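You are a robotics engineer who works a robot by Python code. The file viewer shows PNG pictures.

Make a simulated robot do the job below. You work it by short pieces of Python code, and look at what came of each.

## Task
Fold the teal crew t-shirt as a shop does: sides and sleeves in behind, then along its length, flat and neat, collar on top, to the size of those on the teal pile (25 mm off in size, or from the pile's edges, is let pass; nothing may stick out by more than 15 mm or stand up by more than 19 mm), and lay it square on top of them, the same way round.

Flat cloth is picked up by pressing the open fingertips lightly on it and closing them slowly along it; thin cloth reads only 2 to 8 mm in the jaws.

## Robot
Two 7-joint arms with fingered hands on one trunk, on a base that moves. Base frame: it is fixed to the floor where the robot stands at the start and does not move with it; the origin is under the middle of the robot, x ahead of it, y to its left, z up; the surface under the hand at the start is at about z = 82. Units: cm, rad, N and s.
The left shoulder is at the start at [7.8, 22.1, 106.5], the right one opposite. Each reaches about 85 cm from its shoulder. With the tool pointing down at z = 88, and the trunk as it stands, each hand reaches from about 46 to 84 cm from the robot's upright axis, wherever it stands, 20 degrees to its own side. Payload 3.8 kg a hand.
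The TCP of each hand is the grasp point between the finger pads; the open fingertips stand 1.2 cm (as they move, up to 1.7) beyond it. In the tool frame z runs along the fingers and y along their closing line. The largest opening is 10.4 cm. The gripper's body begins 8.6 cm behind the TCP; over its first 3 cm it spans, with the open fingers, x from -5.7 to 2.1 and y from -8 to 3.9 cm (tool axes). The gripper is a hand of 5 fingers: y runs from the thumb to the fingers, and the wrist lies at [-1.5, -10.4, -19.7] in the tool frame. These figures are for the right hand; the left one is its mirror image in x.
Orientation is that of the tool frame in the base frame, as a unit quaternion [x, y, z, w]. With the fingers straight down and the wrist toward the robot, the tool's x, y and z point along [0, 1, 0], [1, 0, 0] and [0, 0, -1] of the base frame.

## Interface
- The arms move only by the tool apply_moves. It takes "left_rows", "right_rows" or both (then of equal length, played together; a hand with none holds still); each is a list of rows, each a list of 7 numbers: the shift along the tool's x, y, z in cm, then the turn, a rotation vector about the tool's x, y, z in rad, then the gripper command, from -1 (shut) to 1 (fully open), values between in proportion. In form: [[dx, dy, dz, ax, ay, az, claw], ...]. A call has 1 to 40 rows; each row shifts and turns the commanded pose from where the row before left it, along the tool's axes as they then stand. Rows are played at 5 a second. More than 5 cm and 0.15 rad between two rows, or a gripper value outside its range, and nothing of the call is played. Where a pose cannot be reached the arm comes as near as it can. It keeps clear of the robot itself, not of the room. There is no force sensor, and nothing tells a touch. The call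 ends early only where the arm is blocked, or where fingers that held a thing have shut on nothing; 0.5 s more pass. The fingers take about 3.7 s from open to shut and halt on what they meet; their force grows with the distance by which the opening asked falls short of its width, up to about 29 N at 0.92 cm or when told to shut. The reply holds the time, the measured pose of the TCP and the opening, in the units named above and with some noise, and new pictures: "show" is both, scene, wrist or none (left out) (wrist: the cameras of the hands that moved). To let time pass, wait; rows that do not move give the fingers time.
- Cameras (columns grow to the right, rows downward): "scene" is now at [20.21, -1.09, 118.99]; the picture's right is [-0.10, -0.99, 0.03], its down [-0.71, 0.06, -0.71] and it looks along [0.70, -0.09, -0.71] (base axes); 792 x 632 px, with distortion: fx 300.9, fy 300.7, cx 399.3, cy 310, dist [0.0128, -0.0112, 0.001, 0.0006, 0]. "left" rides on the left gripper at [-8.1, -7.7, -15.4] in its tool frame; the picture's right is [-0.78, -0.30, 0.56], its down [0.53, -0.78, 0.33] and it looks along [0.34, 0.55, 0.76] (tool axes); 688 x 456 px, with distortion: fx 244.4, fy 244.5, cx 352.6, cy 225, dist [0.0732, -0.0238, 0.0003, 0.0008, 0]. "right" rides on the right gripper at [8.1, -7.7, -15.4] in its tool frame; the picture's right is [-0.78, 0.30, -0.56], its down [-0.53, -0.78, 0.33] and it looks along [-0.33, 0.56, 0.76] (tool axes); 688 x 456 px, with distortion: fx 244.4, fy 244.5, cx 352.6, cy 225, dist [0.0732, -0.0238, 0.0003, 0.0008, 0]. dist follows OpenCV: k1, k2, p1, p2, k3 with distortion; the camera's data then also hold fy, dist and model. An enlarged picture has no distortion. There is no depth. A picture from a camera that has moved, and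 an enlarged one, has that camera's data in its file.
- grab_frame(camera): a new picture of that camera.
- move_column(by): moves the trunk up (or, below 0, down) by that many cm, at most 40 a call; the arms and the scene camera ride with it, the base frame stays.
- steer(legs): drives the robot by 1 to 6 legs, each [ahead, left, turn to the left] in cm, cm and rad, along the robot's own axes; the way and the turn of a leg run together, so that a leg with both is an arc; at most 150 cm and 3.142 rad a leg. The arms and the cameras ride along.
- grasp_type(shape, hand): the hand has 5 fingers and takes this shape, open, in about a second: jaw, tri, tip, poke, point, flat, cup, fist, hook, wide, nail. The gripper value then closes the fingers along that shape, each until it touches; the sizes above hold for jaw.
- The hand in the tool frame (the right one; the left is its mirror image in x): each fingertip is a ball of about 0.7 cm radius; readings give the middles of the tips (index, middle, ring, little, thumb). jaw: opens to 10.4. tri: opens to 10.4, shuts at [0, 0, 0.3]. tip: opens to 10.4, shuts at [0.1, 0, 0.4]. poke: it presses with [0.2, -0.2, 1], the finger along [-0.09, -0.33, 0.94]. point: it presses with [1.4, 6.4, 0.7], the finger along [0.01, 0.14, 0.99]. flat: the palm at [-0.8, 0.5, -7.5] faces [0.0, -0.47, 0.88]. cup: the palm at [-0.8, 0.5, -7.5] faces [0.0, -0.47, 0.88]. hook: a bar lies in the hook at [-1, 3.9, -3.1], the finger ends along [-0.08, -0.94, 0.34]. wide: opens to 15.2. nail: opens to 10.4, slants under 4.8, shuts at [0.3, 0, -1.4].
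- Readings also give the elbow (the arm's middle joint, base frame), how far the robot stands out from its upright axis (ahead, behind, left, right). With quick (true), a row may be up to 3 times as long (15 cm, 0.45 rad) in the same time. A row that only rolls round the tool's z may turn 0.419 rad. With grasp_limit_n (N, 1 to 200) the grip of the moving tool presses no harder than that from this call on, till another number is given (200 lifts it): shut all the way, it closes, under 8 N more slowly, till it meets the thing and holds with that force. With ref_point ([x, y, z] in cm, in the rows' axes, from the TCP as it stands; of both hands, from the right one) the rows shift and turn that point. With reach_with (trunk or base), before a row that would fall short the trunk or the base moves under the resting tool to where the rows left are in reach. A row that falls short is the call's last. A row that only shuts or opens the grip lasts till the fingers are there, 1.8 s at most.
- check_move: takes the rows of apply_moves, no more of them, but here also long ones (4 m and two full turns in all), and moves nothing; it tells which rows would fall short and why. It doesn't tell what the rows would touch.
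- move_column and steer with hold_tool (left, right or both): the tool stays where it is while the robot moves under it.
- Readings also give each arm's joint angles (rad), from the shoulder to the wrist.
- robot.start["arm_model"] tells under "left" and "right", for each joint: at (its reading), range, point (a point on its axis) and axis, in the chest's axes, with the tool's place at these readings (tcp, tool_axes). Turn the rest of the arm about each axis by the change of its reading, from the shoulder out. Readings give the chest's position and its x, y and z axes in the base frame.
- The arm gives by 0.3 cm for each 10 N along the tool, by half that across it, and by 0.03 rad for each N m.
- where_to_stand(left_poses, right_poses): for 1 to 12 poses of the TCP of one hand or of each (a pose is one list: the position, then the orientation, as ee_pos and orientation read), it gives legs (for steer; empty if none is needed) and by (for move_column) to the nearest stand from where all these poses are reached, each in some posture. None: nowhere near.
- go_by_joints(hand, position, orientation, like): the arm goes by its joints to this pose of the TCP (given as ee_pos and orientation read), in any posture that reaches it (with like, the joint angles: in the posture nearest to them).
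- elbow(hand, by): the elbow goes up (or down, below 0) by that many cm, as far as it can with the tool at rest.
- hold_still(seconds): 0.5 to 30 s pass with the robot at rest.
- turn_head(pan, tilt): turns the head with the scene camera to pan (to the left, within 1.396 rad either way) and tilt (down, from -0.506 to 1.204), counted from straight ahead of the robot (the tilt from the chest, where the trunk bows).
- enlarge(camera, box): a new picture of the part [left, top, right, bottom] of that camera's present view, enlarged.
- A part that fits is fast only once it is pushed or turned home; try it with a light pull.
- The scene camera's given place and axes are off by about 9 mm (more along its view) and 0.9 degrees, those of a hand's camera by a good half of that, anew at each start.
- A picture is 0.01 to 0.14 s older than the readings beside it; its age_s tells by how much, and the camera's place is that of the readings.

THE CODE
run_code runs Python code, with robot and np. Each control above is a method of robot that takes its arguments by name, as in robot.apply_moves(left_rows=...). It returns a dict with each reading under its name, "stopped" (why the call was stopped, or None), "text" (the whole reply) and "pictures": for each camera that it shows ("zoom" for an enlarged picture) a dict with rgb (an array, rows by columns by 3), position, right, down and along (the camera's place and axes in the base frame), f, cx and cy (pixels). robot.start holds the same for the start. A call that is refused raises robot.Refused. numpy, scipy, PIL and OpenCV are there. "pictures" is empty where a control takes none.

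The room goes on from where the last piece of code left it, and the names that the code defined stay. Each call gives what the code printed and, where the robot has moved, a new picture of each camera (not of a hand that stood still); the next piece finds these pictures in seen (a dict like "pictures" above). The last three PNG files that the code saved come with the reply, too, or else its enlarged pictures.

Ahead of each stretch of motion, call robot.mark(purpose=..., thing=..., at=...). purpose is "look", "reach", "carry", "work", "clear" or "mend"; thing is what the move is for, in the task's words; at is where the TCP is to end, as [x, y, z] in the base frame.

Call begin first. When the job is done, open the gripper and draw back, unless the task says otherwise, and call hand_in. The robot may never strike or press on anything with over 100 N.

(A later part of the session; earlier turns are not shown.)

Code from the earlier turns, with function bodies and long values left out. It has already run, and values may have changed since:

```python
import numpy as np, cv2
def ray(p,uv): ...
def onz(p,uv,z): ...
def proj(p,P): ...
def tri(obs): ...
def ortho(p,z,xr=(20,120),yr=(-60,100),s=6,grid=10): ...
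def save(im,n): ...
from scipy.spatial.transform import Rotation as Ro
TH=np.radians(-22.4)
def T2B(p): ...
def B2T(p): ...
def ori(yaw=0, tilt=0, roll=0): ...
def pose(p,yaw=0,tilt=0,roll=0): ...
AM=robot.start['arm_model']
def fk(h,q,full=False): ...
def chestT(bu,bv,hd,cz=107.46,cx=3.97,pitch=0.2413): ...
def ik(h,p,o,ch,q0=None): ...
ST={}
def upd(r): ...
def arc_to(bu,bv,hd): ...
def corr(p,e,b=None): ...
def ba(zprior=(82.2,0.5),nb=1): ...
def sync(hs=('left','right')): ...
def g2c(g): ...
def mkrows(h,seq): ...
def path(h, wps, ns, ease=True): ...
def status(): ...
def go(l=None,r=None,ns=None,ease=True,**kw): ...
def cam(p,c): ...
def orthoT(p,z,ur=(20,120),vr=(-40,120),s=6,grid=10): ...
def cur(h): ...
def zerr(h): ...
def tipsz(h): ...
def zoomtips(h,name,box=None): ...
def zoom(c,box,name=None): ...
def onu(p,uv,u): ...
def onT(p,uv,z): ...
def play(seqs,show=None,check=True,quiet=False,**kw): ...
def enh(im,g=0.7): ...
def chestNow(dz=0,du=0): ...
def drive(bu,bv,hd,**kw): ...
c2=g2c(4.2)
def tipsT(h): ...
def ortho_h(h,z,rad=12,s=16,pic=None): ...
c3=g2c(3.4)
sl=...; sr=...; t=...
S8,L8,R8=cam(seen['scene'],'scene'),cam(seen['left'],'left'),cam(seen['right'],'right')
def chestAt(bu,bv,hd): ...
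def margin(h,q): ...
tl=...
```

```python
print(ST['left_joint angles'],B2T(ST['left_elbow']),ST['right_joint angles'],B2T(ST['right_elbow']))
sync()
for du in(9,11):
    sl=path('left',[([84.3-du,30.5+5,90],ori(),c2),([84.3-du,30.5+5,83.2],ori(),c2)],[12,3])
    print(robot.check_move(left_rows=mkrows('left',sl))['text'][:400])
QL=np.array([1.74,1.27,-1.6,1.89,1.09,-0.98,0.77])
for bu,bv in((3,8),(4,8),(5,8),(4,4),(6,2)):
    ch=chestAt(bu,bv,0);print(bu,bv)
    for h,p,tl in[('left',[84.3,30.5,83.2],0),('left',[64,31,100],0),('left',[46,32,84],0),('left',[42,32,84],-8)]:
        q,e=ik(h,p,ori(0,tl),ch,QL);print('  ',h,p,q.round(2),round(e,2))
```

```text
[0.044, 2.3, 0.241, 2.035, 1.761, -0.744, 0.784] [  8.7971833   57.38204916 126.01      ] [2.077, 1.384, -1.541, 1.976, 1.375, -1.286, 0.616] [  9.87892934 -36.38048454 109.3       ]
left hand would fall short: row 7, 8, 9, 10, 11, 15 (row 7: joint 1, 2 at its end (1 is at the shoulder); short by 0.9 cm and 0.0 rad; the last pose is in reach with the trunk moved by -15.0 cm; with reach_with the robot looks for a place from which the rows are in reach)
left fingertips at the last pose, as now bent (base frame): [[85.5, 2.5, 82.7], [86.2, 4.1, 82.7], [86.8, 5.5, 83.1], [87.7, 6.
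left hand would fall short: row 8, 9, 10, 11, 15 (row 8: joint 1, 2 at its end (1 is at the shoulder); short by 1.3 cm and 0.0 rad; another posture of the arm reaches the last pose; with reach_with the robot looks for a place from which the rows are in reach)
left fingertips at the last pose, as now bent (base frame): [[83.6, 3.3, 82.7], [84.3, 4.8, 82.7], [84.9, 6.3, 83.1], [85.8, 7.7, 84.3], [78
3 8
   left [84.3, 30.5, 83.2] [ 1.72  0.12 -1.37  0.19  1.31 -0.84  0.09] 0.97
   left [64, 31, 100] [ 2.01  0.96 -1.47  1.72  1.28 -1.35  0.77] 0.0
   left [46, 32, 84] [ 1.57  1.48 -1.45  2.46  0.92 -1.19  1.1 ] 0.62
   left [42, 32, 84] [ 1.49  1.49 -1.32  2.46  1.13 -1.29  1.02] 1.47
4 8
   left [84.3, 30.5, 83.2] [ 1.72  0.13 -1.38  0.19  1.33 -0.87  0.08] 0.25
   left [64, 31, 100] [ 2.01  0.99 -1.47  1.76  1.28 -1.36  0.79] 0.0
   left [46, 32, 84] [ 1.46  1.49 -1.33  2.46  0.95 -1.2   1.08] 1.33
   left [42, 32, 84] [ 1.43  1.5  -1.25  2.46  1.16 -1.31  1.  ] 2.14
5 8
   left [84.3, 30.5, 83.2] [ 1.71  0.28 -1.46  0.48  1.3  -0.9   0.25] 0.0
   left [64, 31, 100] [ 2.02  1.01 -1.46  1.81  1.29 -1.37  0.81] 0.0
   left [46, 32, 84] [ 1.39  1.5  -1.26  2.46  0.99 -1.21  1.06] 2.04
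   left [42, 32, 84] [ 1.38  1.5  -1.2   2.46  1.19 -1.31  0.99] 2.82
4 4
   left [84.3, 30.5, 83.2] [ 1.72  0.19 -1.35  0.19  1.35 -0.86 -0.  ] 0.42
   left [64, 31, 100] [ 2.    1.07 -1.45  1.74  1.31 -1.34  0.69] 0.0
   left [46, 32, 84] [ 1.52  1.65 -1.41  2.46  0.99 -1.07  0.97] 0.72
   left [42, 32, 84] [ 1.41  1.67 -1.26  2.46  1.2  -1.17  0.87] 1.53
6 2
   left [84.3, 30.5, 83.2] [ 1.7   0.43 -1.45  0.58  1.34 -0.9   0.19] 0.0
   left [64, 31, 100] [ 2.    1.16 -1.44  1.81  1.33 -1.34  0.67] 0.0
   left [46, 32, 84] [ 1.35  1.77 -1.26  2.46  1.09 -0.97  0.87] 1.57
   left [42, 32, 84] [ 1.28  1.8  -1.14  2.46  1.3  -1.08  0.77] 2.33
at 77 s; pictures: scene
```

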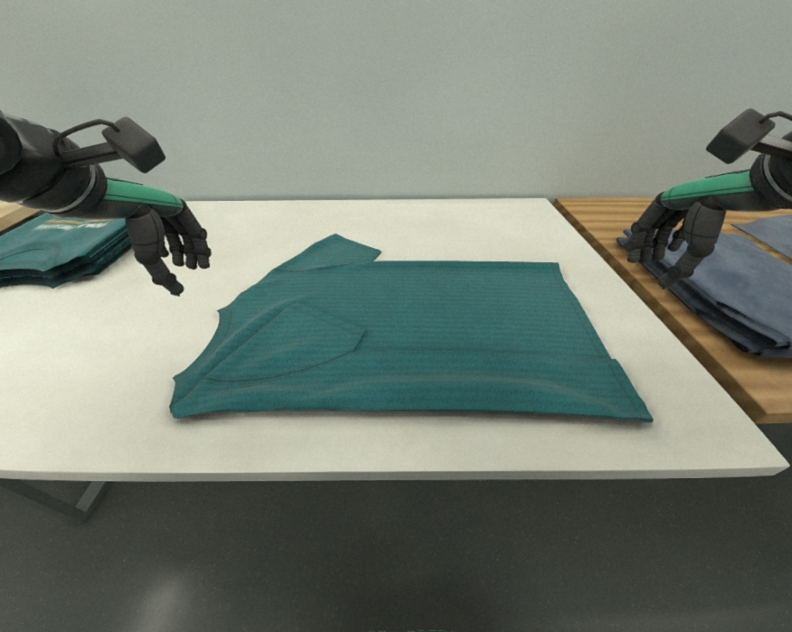

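```python
ch=chestAt(5.3,7,0)
for h,p,tl in[('left',[84.3,30.5,83.2],0),('left',[76,31,94],0),('left',[46,32,84],-12),('left',[42,32,84],-22)]:
    q,e=ik(h,p,ori(0,tl),ch,QL);print('  ',h,p,q.round(2),round(e,2))
print(onT(S8,[(85,519),(0,485)],0).round(1))
robot.mark(purpose='reach',thing='teal crew t-shirt, far sleeve and hem corner',at=list(T2B([84.3,30.5,83.2])))
r=drive(5.5,7.5,0)
q,e=ik('left',[76,31.5,95],ori(),chestNow(),QL)
r=upd(robot.go_by_joints(hand='left',position=list(T2B([76,31.5,95])),orientation=list(ori().as_quat()),like=list(q)));print(r['stopped'],ST['left_joint angles'],q.round(2))
sync()
c4=g2c(4.4)
go(l=[([83,30.6,89],ori(),c4),([84.2,30.5,86],ori(),c4)],r=[([67,-19.5,91],ori(),c4),([69,-18.8,86.5],ori(),c4)],ns=[4,3])
```

```text
left [84.3, 30.5, 83.2] [ 1.71  0.32 -1.47  0.54  1.3  -0.9   0.27] 0.0
   left [76, 31, 94] [ 1.9   0.73 -1.52  1.27  1.26 -1.15  0.59] 0.0
   left [46, 32, 84] [ 1.77  1.48 -1.59  2.42  1.16 -1.29  1.  ] 0.0
   left [42, 32, 84] [ 1.78  1.49 -1.58  2.43  1.33 -1.4   0.96] 0.0
[[ 45.1 122.    0. ]
 [ 55.3 163.4   0. ]]
base [5.2  8.05] 0.17 None
left at [58.56 36.24 98.11] err [ 0.24 -0.36 -0.01] rot [-0.    -0.    -0.004] gap 4.09 tipz [97.68 97.65 98.14 99.28 97.83]
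right at [ 58.97 -24.67  98.15] err [ 0.19 -0.41  0.05] rot [-0.003 -0.005 -0.001] gap 4.19 tipz [97.81 97.78 98.19 99.36 97.92]
None [1.873, 0.731, -1.438, 1.286, 1.22, -1.206, 0.588] [ 1.91  0.73 -1.51  1.27  1.26 -1.17  0.59]
left at [84.22 30.43 86.07] err [ 0.02 -0.07  0.07] rot [-0.001 -0.002  0.001] gap 4.35 tipz [85.69 85.69 86.04 87.23 85.73]
right at [ 69.03 -18.73  86.55] err [0.03 0.07 0.05] rot [ 0.002 -0.001 -0.003] gap 4.35 tipz [86.21 86.16 86.58 87.76 86.29]
at 84 s; pictures: scene, right, left
```

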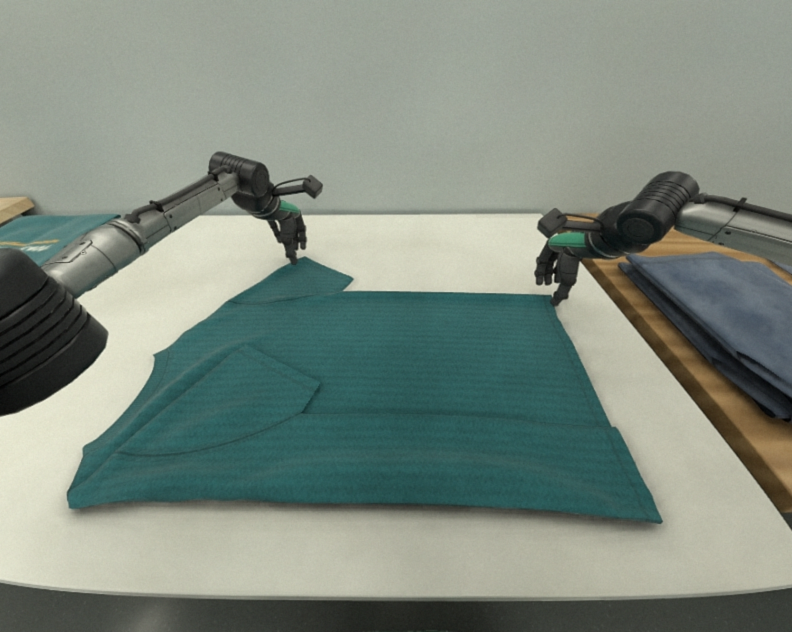

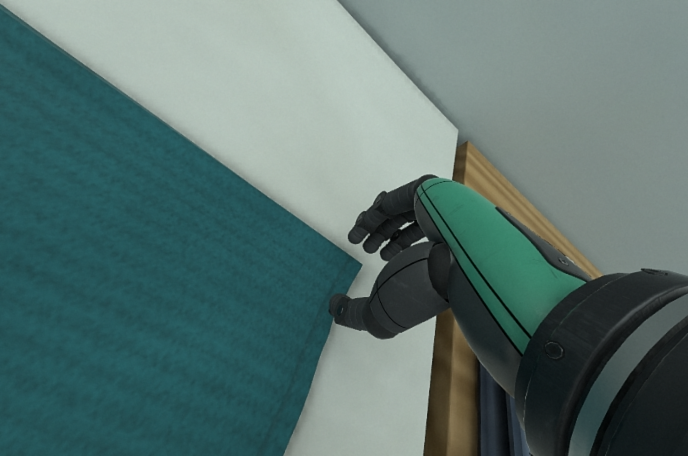

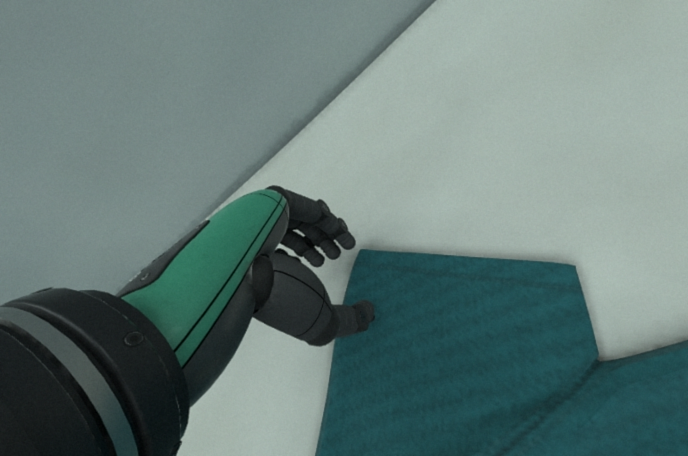

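```python
S9,L9,R9=cam(seen['scene'],'scene'),cam(seen['left'],'left'),cam(seen['right'],'right')
save(np.hstack([ortho_h('left',82.1),ortho_h('right',82.1)]),'o1.png')
save(orthoT(S9,82.2,(30,100),(-30,60),10,5),'o2.png')
for n,o in {'slvF':[(S9,(304,257)),(L9,(359,250)),(L8,(378,85))],'slvFb':[(S9,(353,278)),(L9,(576,265)),(L8,(460,54))],'pitF':[(S9,(346,290)),(L9,(599,361))],'hemF':[(S9,(552,295)),(R9,(362,264)),(R8,(357,177))],
  'hemfold':[(S9,(662,522)),(R8,(212,434))],'neckN':[(S9,(84,447)),(L8,(391,359))],'neckF':[(S9,(153,355)),(L8,(354,255))]}.items():
    X,e=tri(o);print(n,B2T(X).round(1),e)
```

```text
slvF [87.7 30.7 82.4] [np.float64(0.23), np.float64(0.16), np.float64(0.38)]
slvFb [79.  18.2 82.2] [np.float64(0.1), np.float64(0.32), np.float64(0.35)]
pitF [74.7 19.7 82.1] [np.float64(0.49), np.float64(0.49)]
hemF [ 71.5 -21.3  83. ] [np.float64(0.16), np.float64(0.11), np.float64(0.07)]
hemfold [ 34.2 -18.3  83.3] [np.float64(0.05), np.float64(0.05)]
neckN [43.1 48.8 82. ] [np.float64(0.1), np.float64(0.1)]
neckF [58.4 48.9 81.9] [np.float64(0.01), np.float64(0.01)]
at 84 s; pictures: o1.png, o2.png
```

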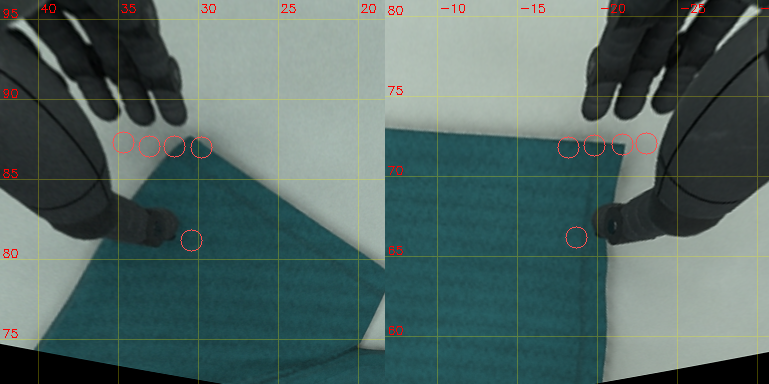

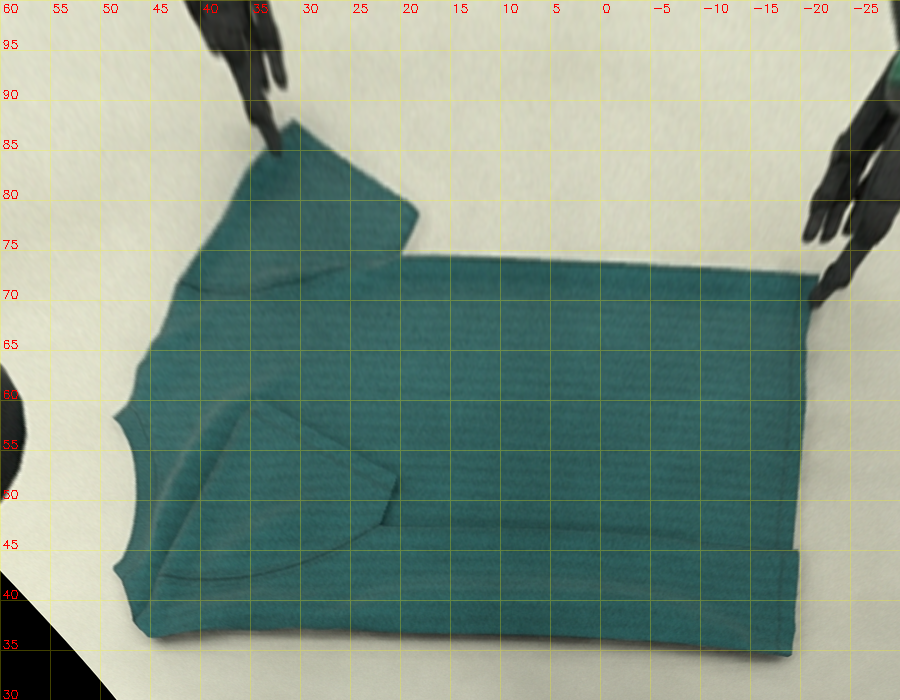

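```python
def touch(tl,tr,lim=0.12,step=0.2,n=4,ns=3):
    w={}
    if tl is not None: w['l']=[(tl,None,None)]
    if tr is not None: w['r']=[(tr,None,None)]
    hs=[h for h in('left','right') if h[0] in w]
    go(ns=[ns],check=False,**w)
    for i in range(n):
        w={}
        for h in hs:
            if zerr(h)-Z0.get(h,0)<lim: w[h[0]]=[(cur(h)-[0,0,step],None,None)]
        if not w: break
        go(ns=[1],check=False,**w)
Z0={'left':0.05,'right':0.05}
touch([83.6,30.4,83.15],[70.3,-18.7,83.0])
go(l=[(cur('left'),None,-1)],r=[(cur('right'),None,-1)],ns=[9],ease=False,check=False)
print(ST['left_fingertips'],ST['right_fingertips'])
a=zoomtips('left','z1.png');a=zoomtips('right','z2.png')
```

```text
left at [83.59 30.39 83.39] err [-0.01 -0.01  0.24] rot [-0.002 -0.006 -0.005] gap 4.37 tipz [83.02 83.03 83.37 84.56 83.13]
right at [ 70.24 -18.65  83.22] err [-0.06  0.05  0.22] rot [ 0.001 -0.003 -0.003] gap 4.39 tipz [82.89 82.84 83.26 84.44 82.83]
left at [83.6  30.37 83.34] err [-0.   -0.03  0.19] rot [-0.002 -0.003 -0.005] gap 0.69 tipz [83.11 83.08 83.38 84.49 83.55]
right at [ 70.22 -18.65  83.17] err [-0.08  0.05  0.17] rot [ 0.001 -0.003 -0.003] gap 0.62 tipz [82.8  82.89 83.19 84.3  83.18]
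[[-0.66, 1.1, 0.24], [1.07, 0.85, 0.26], [2.7, 0.72, -0.04], [4.3, 0.87, -1.16], [-0.08, 0.15, -0.21]] [[0.58, 1.05, 0.37], [-1.09, 1.05, 0.28], [-2.82, 0.6, -0.02], [-4.38, 0.84, -1.13], [0.12, -0.44, -0.01]]
at 88 s; pictures: scene, right, left, z1.png, z2.png
```

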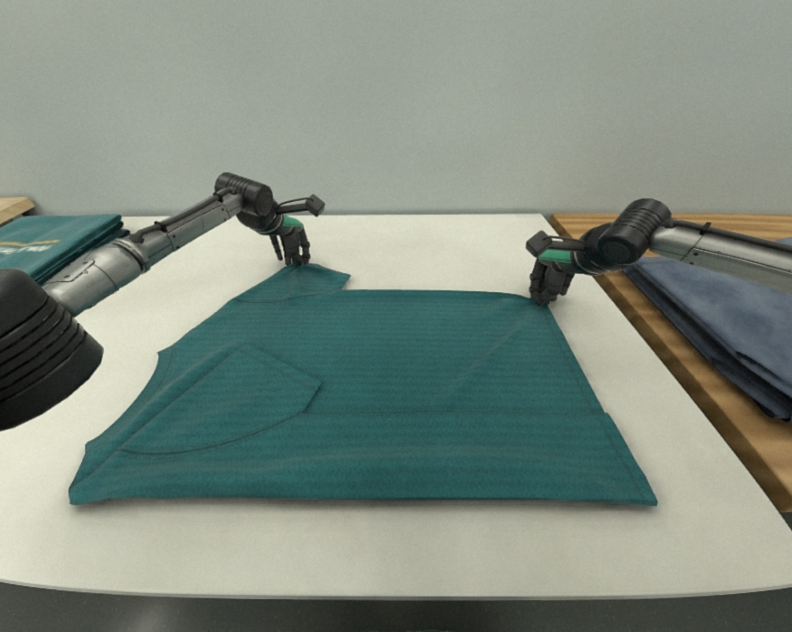

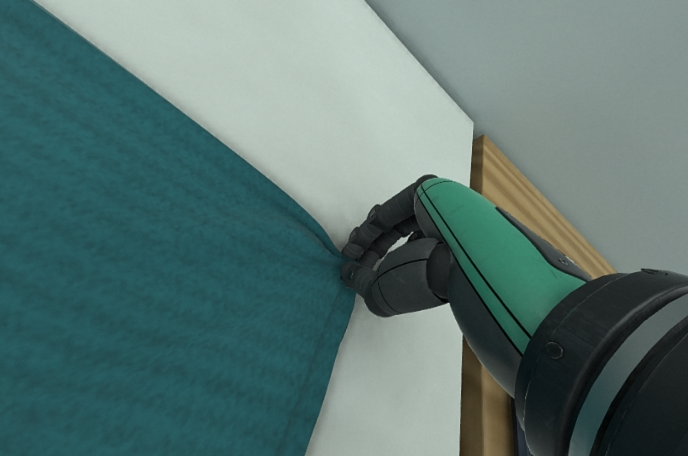

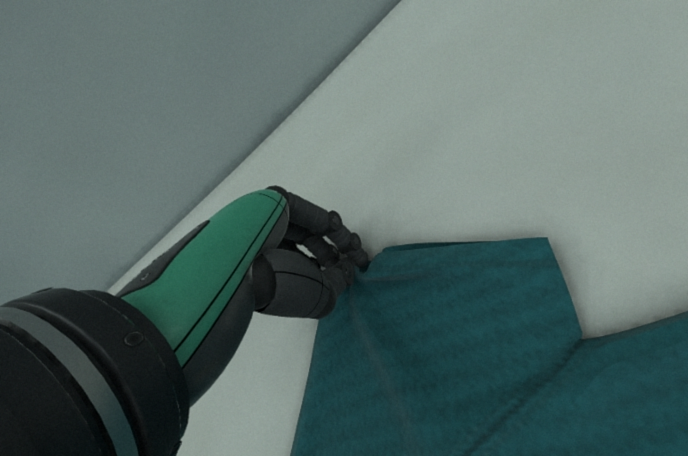

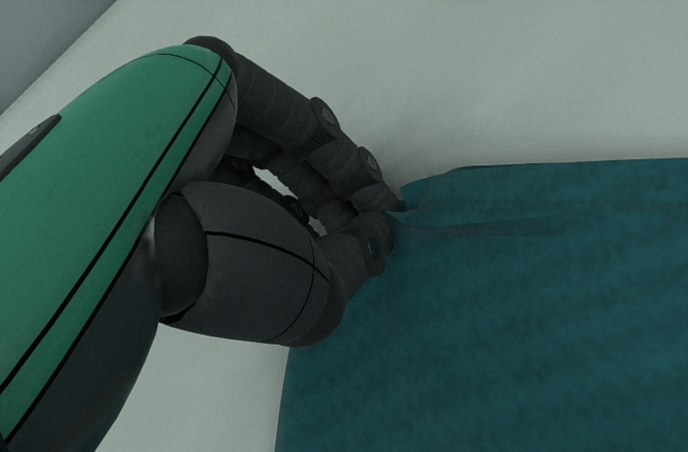

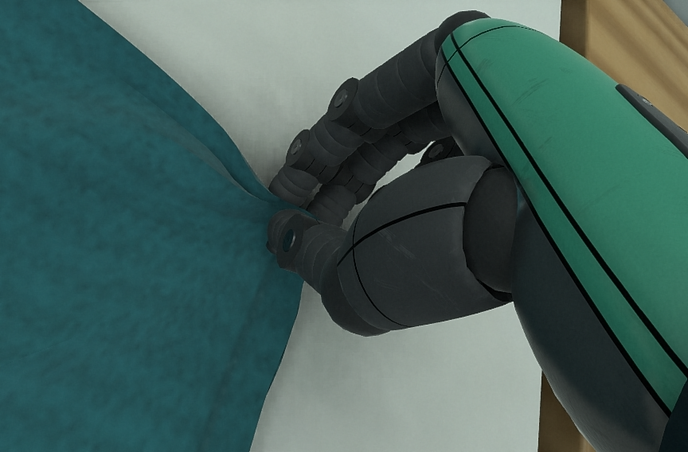

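```python
S10=cam(seen['scene'],'scene')
print(onT(S10,[(72,504),(200,499),(400,499),(655,505)],83).round(1),onT(S10,[(86,444),(158,353)],82.1).round(1))
robot.mark(purpose='work',thing='teal crew t-shirt, fold second side and sleeve onto the back',at=list(T2B([45,30.6,85])))
def arcpts(p0,p1,hp,angs):
    p0=np.array(p0,float);p1=np.array(p1,float);out=[]
    for a in np.radians(angs):
        s=(1-np.cos(a))/2;p=p0+(p1-p0)*s;p[2]+=hp*np.sin(a);out.append(p)
    return out
AL=arcpts([83.6,30.4,83.3],[45,30.7,85],15,[20,45,70,95,120,145,165,180]);AR=arcpts([70.3,-18.7,83.2],[57.5,-18.6,84.6],4.8,[20,45,70,95,120,145,165,180])
go(l=[(p,ori(0,t),-1) for p,t in zip(AL[:5],[0,0,0,0,-3])],r=[(p,ori(),-1) for p in AR[:5]],ns=[3,3,4,4,4])
```

```text
[[ 36.5  44.4  83. ]
 [ 37.   30.4  83. ]
 [ 36.7   8.6  83. ]
 [ 35.8 -18.7  83. ]] [[43.5 48.7 82.1]
 [58.6 48.1 82.1]]
left at [54.66 30.71 97.62] err [0.01 0.08 0.05] rot [-0.002 -0.001 -0.002] gap 0.07 tipz [97.46 97.26 97.56 98.8  98.18]
right at [ 60.66 -18.56  88.44] err [-0.04  0.06  0.03] rot [ 0.001 -0.003 -0.003] gap 0.07 tipz [87.93 88.19 88.45 89.66 88.41]
at 93 s; pictures: scene, right, left
```

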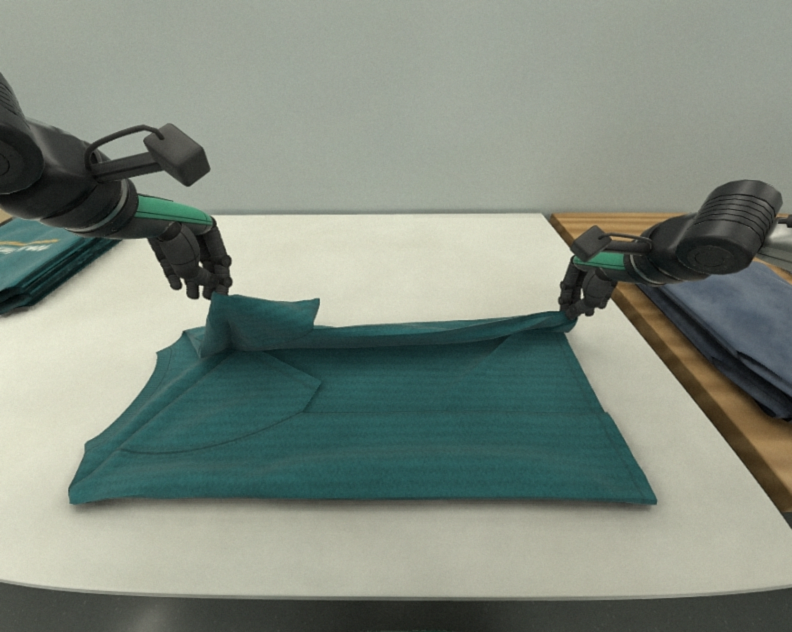

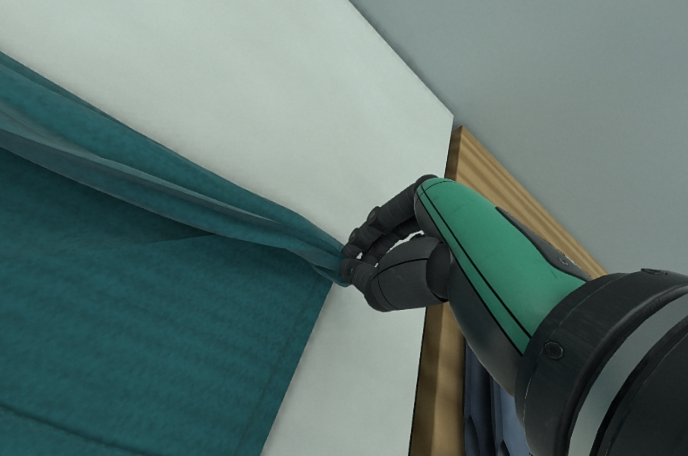

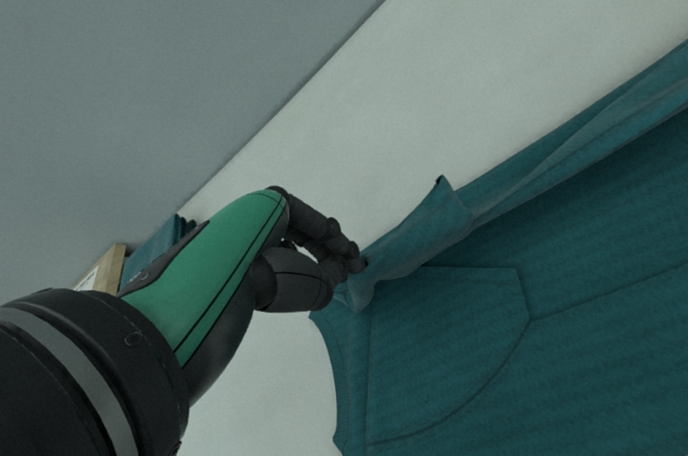

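```python
a=zoom('scene',[160,250,380,400],'z1.png');a=zoom('scene',[380,260,620,400],'z2.png');a=zoom('left',[300,90,620,330],'z3.png')
```

```text
at 94 s; pictures: z1.png, z2.png, z3.png
```

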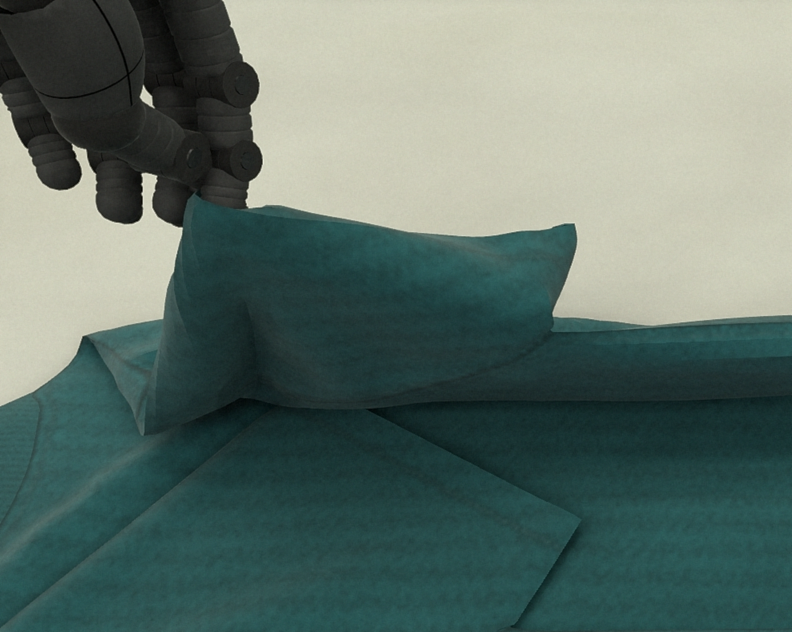

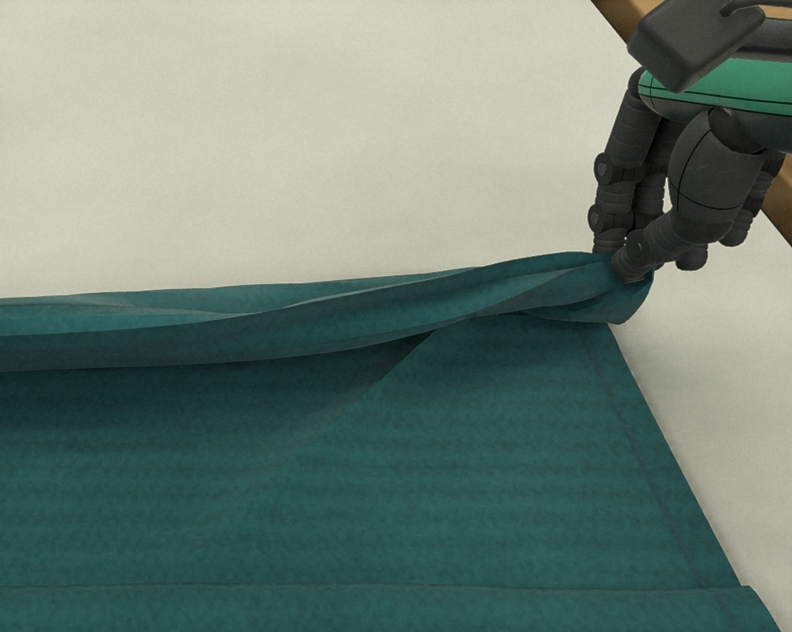

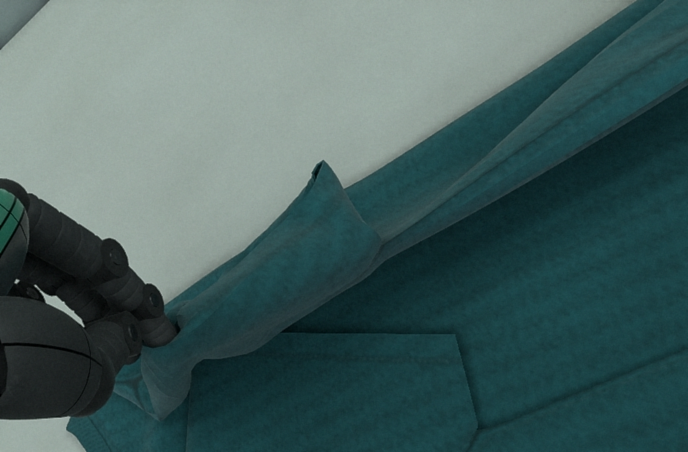

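```python
A1=cam(zoom('scene',[160,250,380,400]),'scene');A3=cam(zoom('left',[300,90,620,330]),'left')
for n,o in {'pit':[(A1,(552,330)),(A3,(385,245))],'slvb':[(A1,(574,225)),(A3,(322,162))],'sh':[(A1,(145,434)),(A3,(160,419))],'slv1b':[(A1,(580,520)),(A3,(456,334))]}.items():
    X,e=tri(o);print(n,B2T(X).round(1),e)
a=zoom('right',[0,40,380,330]);save(enh(a['rgb']),'z1.png')
a=zoom('left',[430,0,688,240]);save(enh(a['rgb']),'z2.png')
print(ST['left_joint angles'],ST['right_joint angles'])
```

```text
pit [56.  20.5 89.8] [np.float64(0.03), np.float64(0.03)]
slvb [61.4 20.6 90.6] [np.float64(0.08), np.float64(0.08)]
sh [55.  38.1 85. ] [np.float64(0.03), np.float64(0.03)]
slv1b [52.1 20.  82.8] [np.float64(0.01), np.float64(0.01)]
[1.927, 1.237, -1.347, 2.176, 1.318, -1.468, 0.932] [1.906, 1.262, -1.642, 2.046, 1.115, -1.136, 0.897]
at 94 s; pictures: z1.png, z2.png
```

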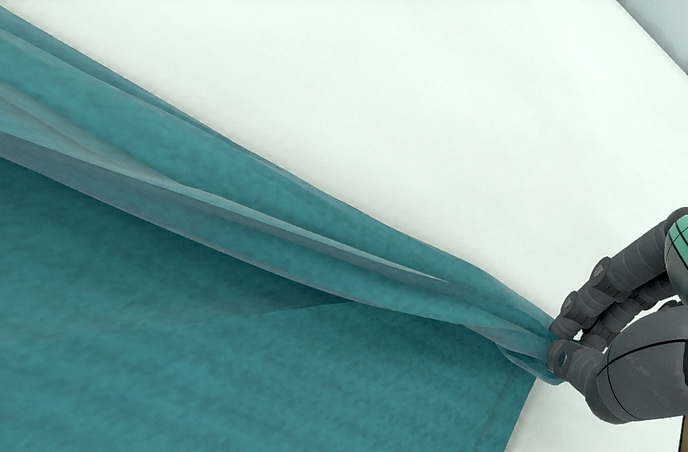

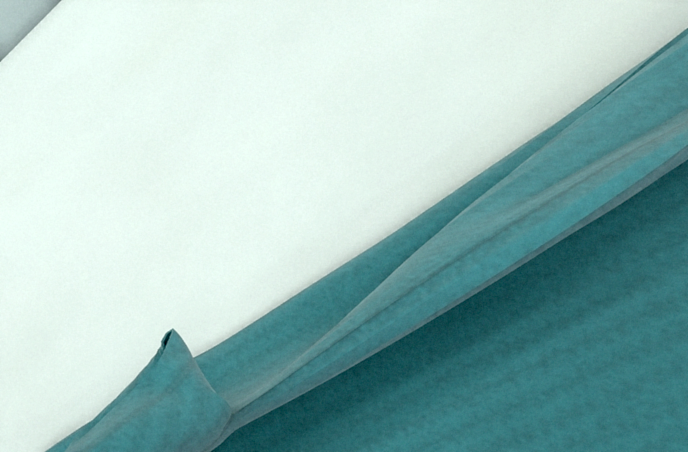

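```python
pics={'s':cam(zoom('scene',[280,280,580,400]),'scene'),'l':cam(zoom('left',[380,0,688,300]),'left'),'r':cam(zoom('right',[0,0,380,330]),'right')}
rows=[]
for v in(15,8,0,-8):
    row=[]
    for k,p in pics.items():
        us=np.arange(48,74,1/14);zs=np.arange(96,80,-1/14);U,Z=np.meshgrid(us,zs)
        q=proj(p,T2B(np.stack([U.ravel(),np.full(U.size,v),Z.ravel()],1))).astype(np.float32)
        im=cv2.remap(p['rgb'],q[:,0].reshape(U.shape),q[:,1].reshape(U.shape),cv2.INTER_LINEAR)
        g=cv2.GaussianBlur(im[...,1].astype(np.float32),(0,0),1);m=g[(g>20)&(g<140)]
        lo,hi=(np.percentile(m,1),np.percentile(m,99)) if m.size else (0,255)
        row.append((np.clip((g-lo)/(hi-lo),0,1)*255).astype(np.uint8))
    comb=np.stack(row,2)
    rows.append(np.hstack([np.repeat(r_[...,None],3,2) for r_ in row]+[comb]))
im=np.ascontiguousarray(np.vstack(rows))
for j in range(4):
    for u in range(50,74,5): cv2.putText(im,str(u),(j*364+int((u-48)*14)-6,10),0,0.35,(255,255,0),1)
for i in range(4):
    for z in(82,86,90,94): cv2.putText(im,str(z),(0,i*224+int((96-z)*14)+3),0,0.35,(255,255,0),1)
save(im,'x.png')
```

```text
at 94 s; pictures: x.png
```

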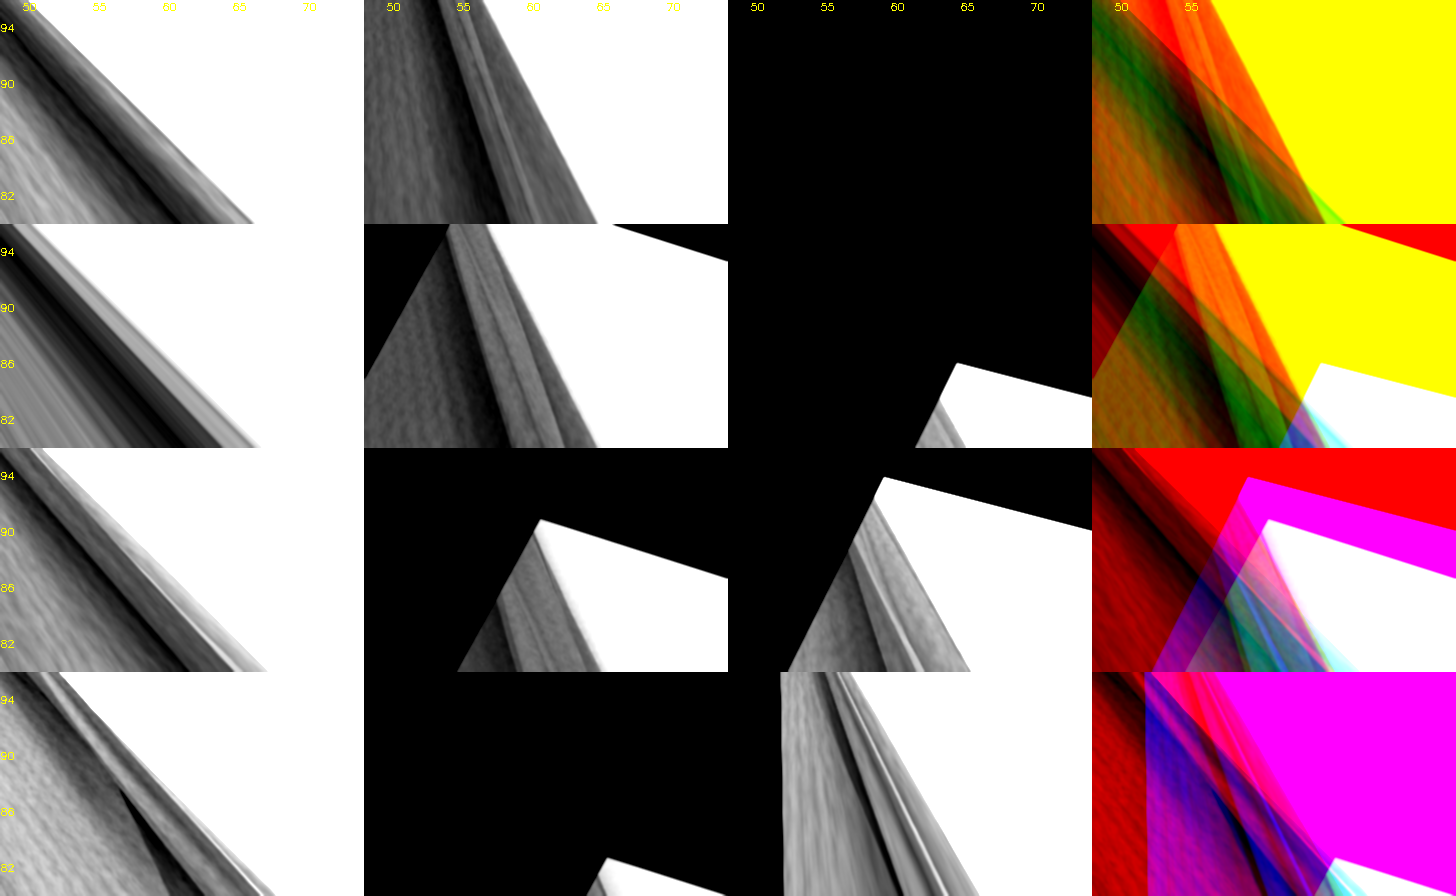

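```python
r=drive(-9,7.5,0,hold_tool='both');sync()
go(l=[([49.5,30.8,93],ori(0,16),-1),([46.3,30.8,88.5],ori(0,27),-1)],r=[([58.7,-18.8,87.2],ori(0,20),-1),([57.5,-18.9,86],ori(0,35),-1)],ns=[5,5])
a=zoom('scene',[170,230,640,420],'z1.png')
```

```text
base [-8.17  7.31] 0.11 None
left at [55.25 30.8  97.54] err [ 0.6   0.17 -0.03] rot [-0.002 -0.001 -0.003] gap 0.07 tipz [97.38 97.18 97.48 98.72 98.1 ]
right at [ 61.33 -18.49  88.45] err [0.63 0.13 0.04] rot [ 0.002 -0.001 -0.003] gap 0.07 tipz [87.94 88.2  88.46 89.66 88.42]
left at [46.2  30.8  88.54] err [-0.1  -0.    0.04] rot [-0.003  0.002  0.001] gap 0.09 tipz [88.43 88.5  88.63 89.82 89.67]
right at [ 57.47 -18.85  86.  ] err [-0.03  0.05  0.  ] rot [ 0.006 -0.002 -0.001] gap 0.05 tipz [86.25 86.03 86.12 87.25 85.92]
at 100 s; pictures: scene, right, left, z1.png
```

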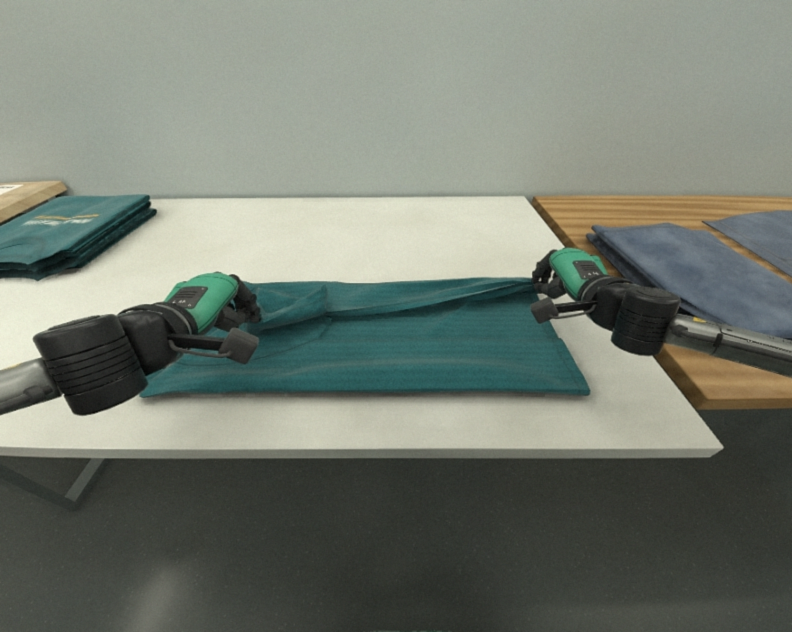

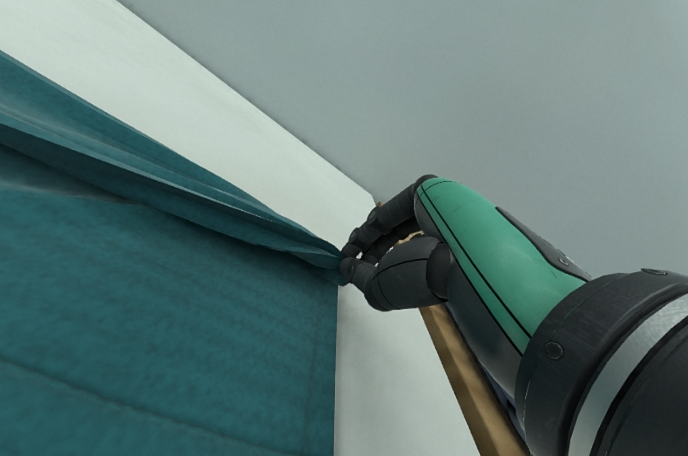

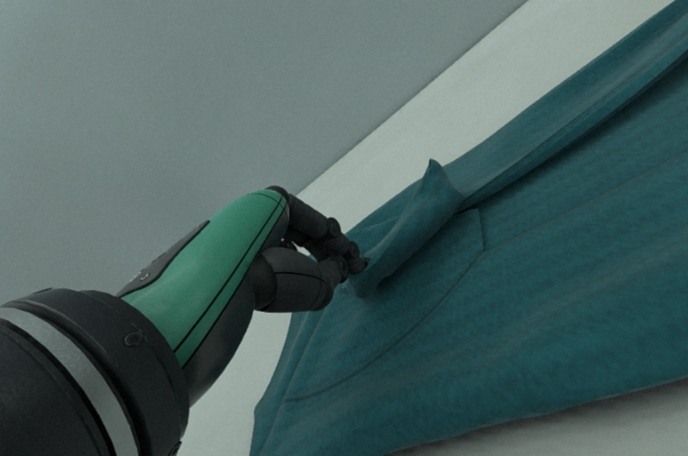

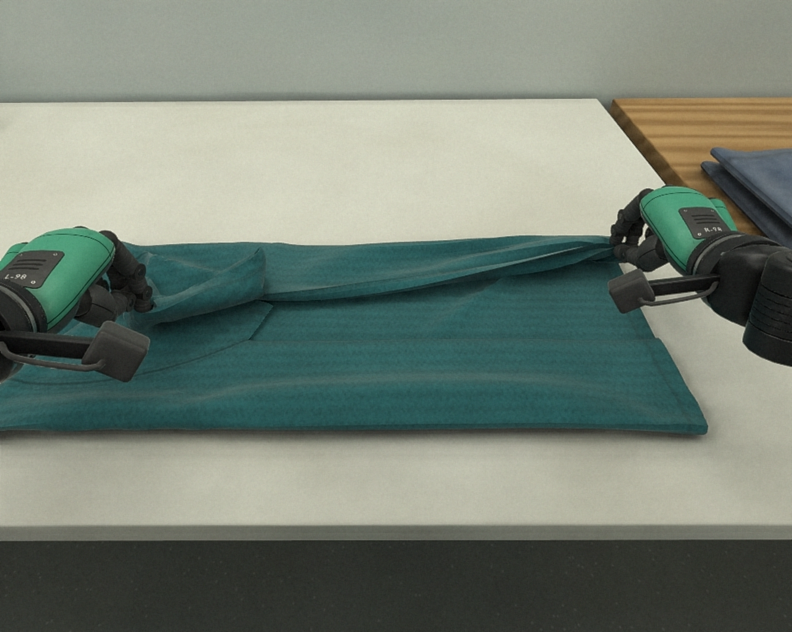

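```python
S11,L11,R11=cam(seen['scene'],'scene'),cam(seen['left'],'left'),cam(seen['right'],'right')
print(ST['left_fingertips'],ST['right_fingertips'])
a=zoom('left',[280,110,580,330],'z1.png');A3=cam(a,'left')
a=zoom('scene',[220,250,400,370],'z2.png');A1=cam(a,'scene')
save(np.vstack([orthoT(S11,83,(30,75),(-30,60),10,5),np.hstack([orthoT(L11,83,(30,75),(10,60),10,5),orthoT(R11,83,(30,75),(-30,10),10,5)])]),'o1.png')
```

```text
[[-0.79, 0.06, 0.16], [1.08, 0.56, 0.33], [2.73, 0.3, 0.04], [4.28, 0.48, -1.21], [0.05, 1.26, -0.63]] [[0.59, 1.15, 0.51], [-1.06, 0.47, 0.28], [-2.74, 0.22, -0.01], [-4.23, 0.48, -1.22], [0.39, -0.01, 0.09]]
at 100 s; pictures: z1.png, z2.png, o1.png
```

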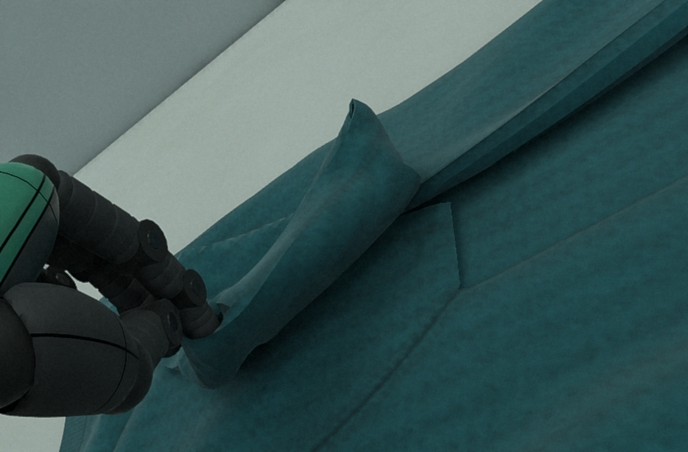

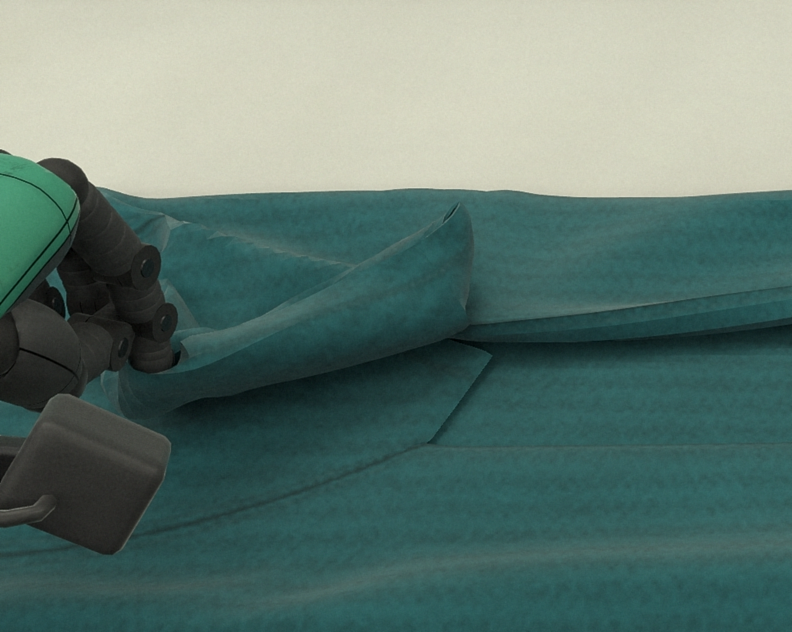

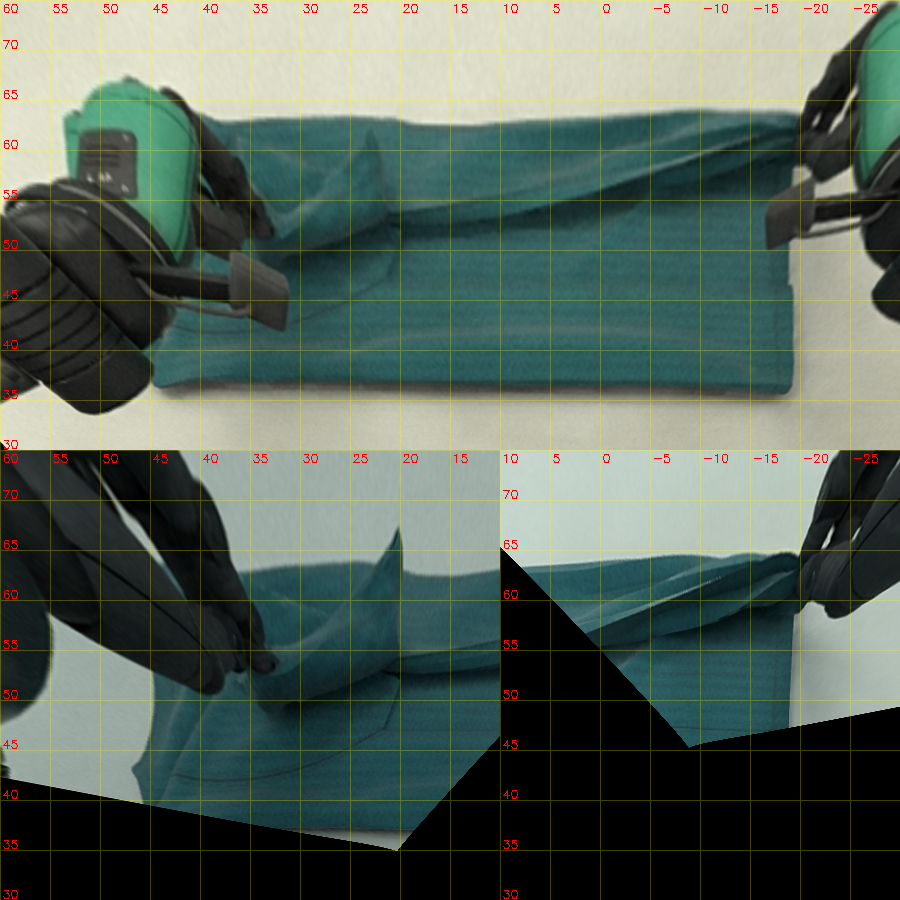

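```python
go(l=[([45.6,30.8,85.6],ori(0,22),-1)],r=[([57.0,-18.9,84.7],ori(0,28),-1)],ns=[4],quiet=True)
robot.mark(purpose='clear',thing='teal crew t-shirt',at=list(T2B([42,31,94])))
go(l=[([44.3,30.8,85.2],ori(0,4),c3),([38.5,30.8,85.0],ori(0,-2),c3),([38.5,30,89],ori(0,0),c3),([44,27,95],ori(0,0),c3)],
   r=[([55.8,-18.9,84.3],ori(0,4),c3),([49.5,-18.6,84.1],ori(0,0),c3),([49,-19,89],ori(0,0),c3),([49,-21,95],ori(0,0),c3)],ns=[6,6,3,4],ease=False)
a=zoom('scene',[130,230,640,420],'z1.png')
```

```text
left at [43.94 27.01 95.05] err [-0.06  0.01  0.05] rot [0.002 0.006 0.001] gap 3.45 tipz [94.62 94.63 95.01 96.41 94.7 ]
right at [ 48.99 -21.02  95.02] err [-0.01 -0.02  0.02] rot [0.004 0.002 0.002] gap 3.22 tipz [94.61 94.61 94.98 96.17 94.76]
at 106 s; pictures: scene, right, left, z1.png
```

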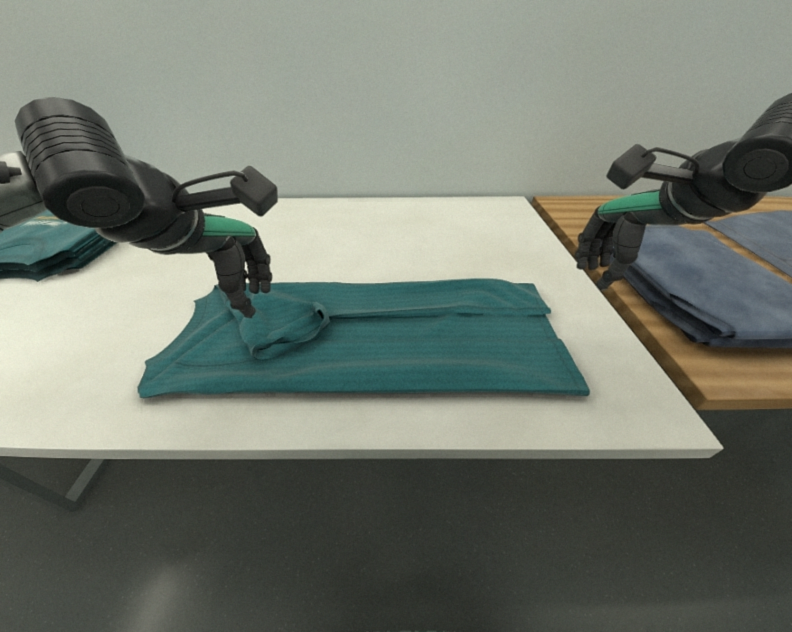

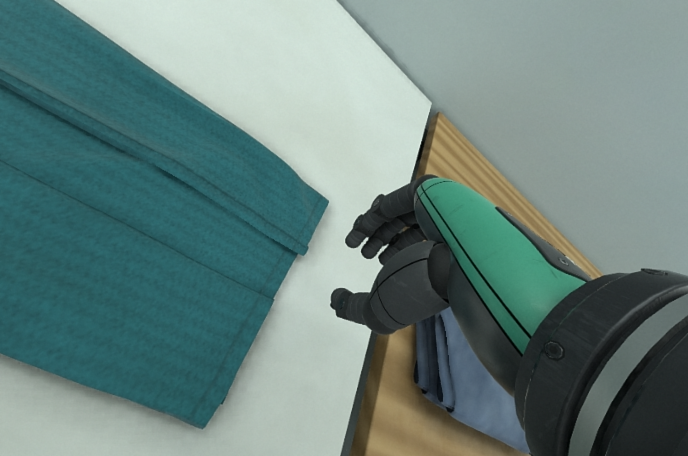

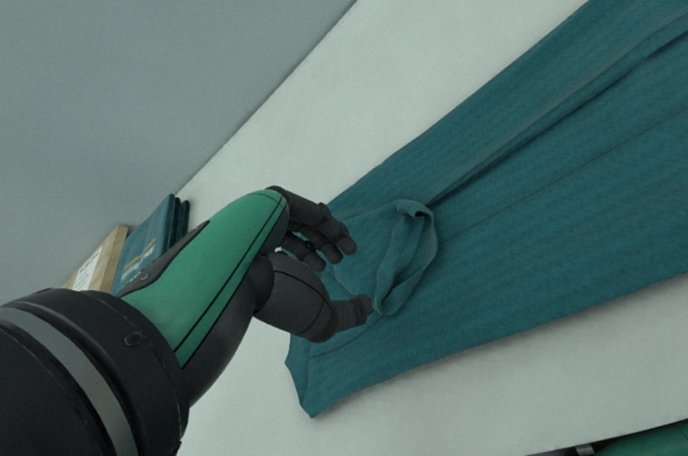

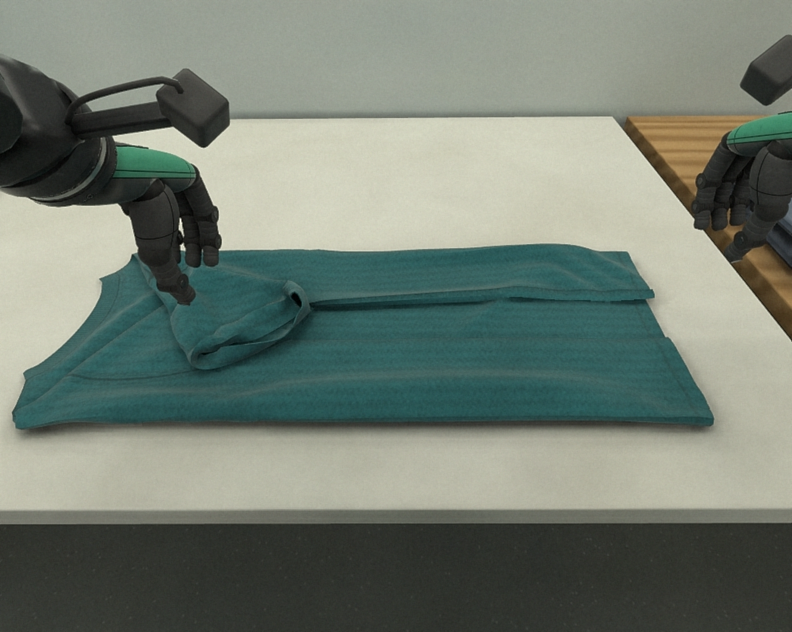

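```python
S12,L12,R12=cam(seen['scene'],'scene'),cam(seen['left'],'left'),cam(seen['right'],'right')
A3=cam(zoom('left',[315,180,495,330]),'left');save(enh(A3['rgb']),'z1.png')
A1=cam(zoom('scene',[215,275,350,375]),'scene');save(enh(A1['rgb']),'z2.png')
A2=cam(zoom('right',[100,110,360,320]),'right');save(enh(A2['rgb']),'z3.png')
```

```text
at 106 s; pictures: z1.png, z2.png, z3.png
```

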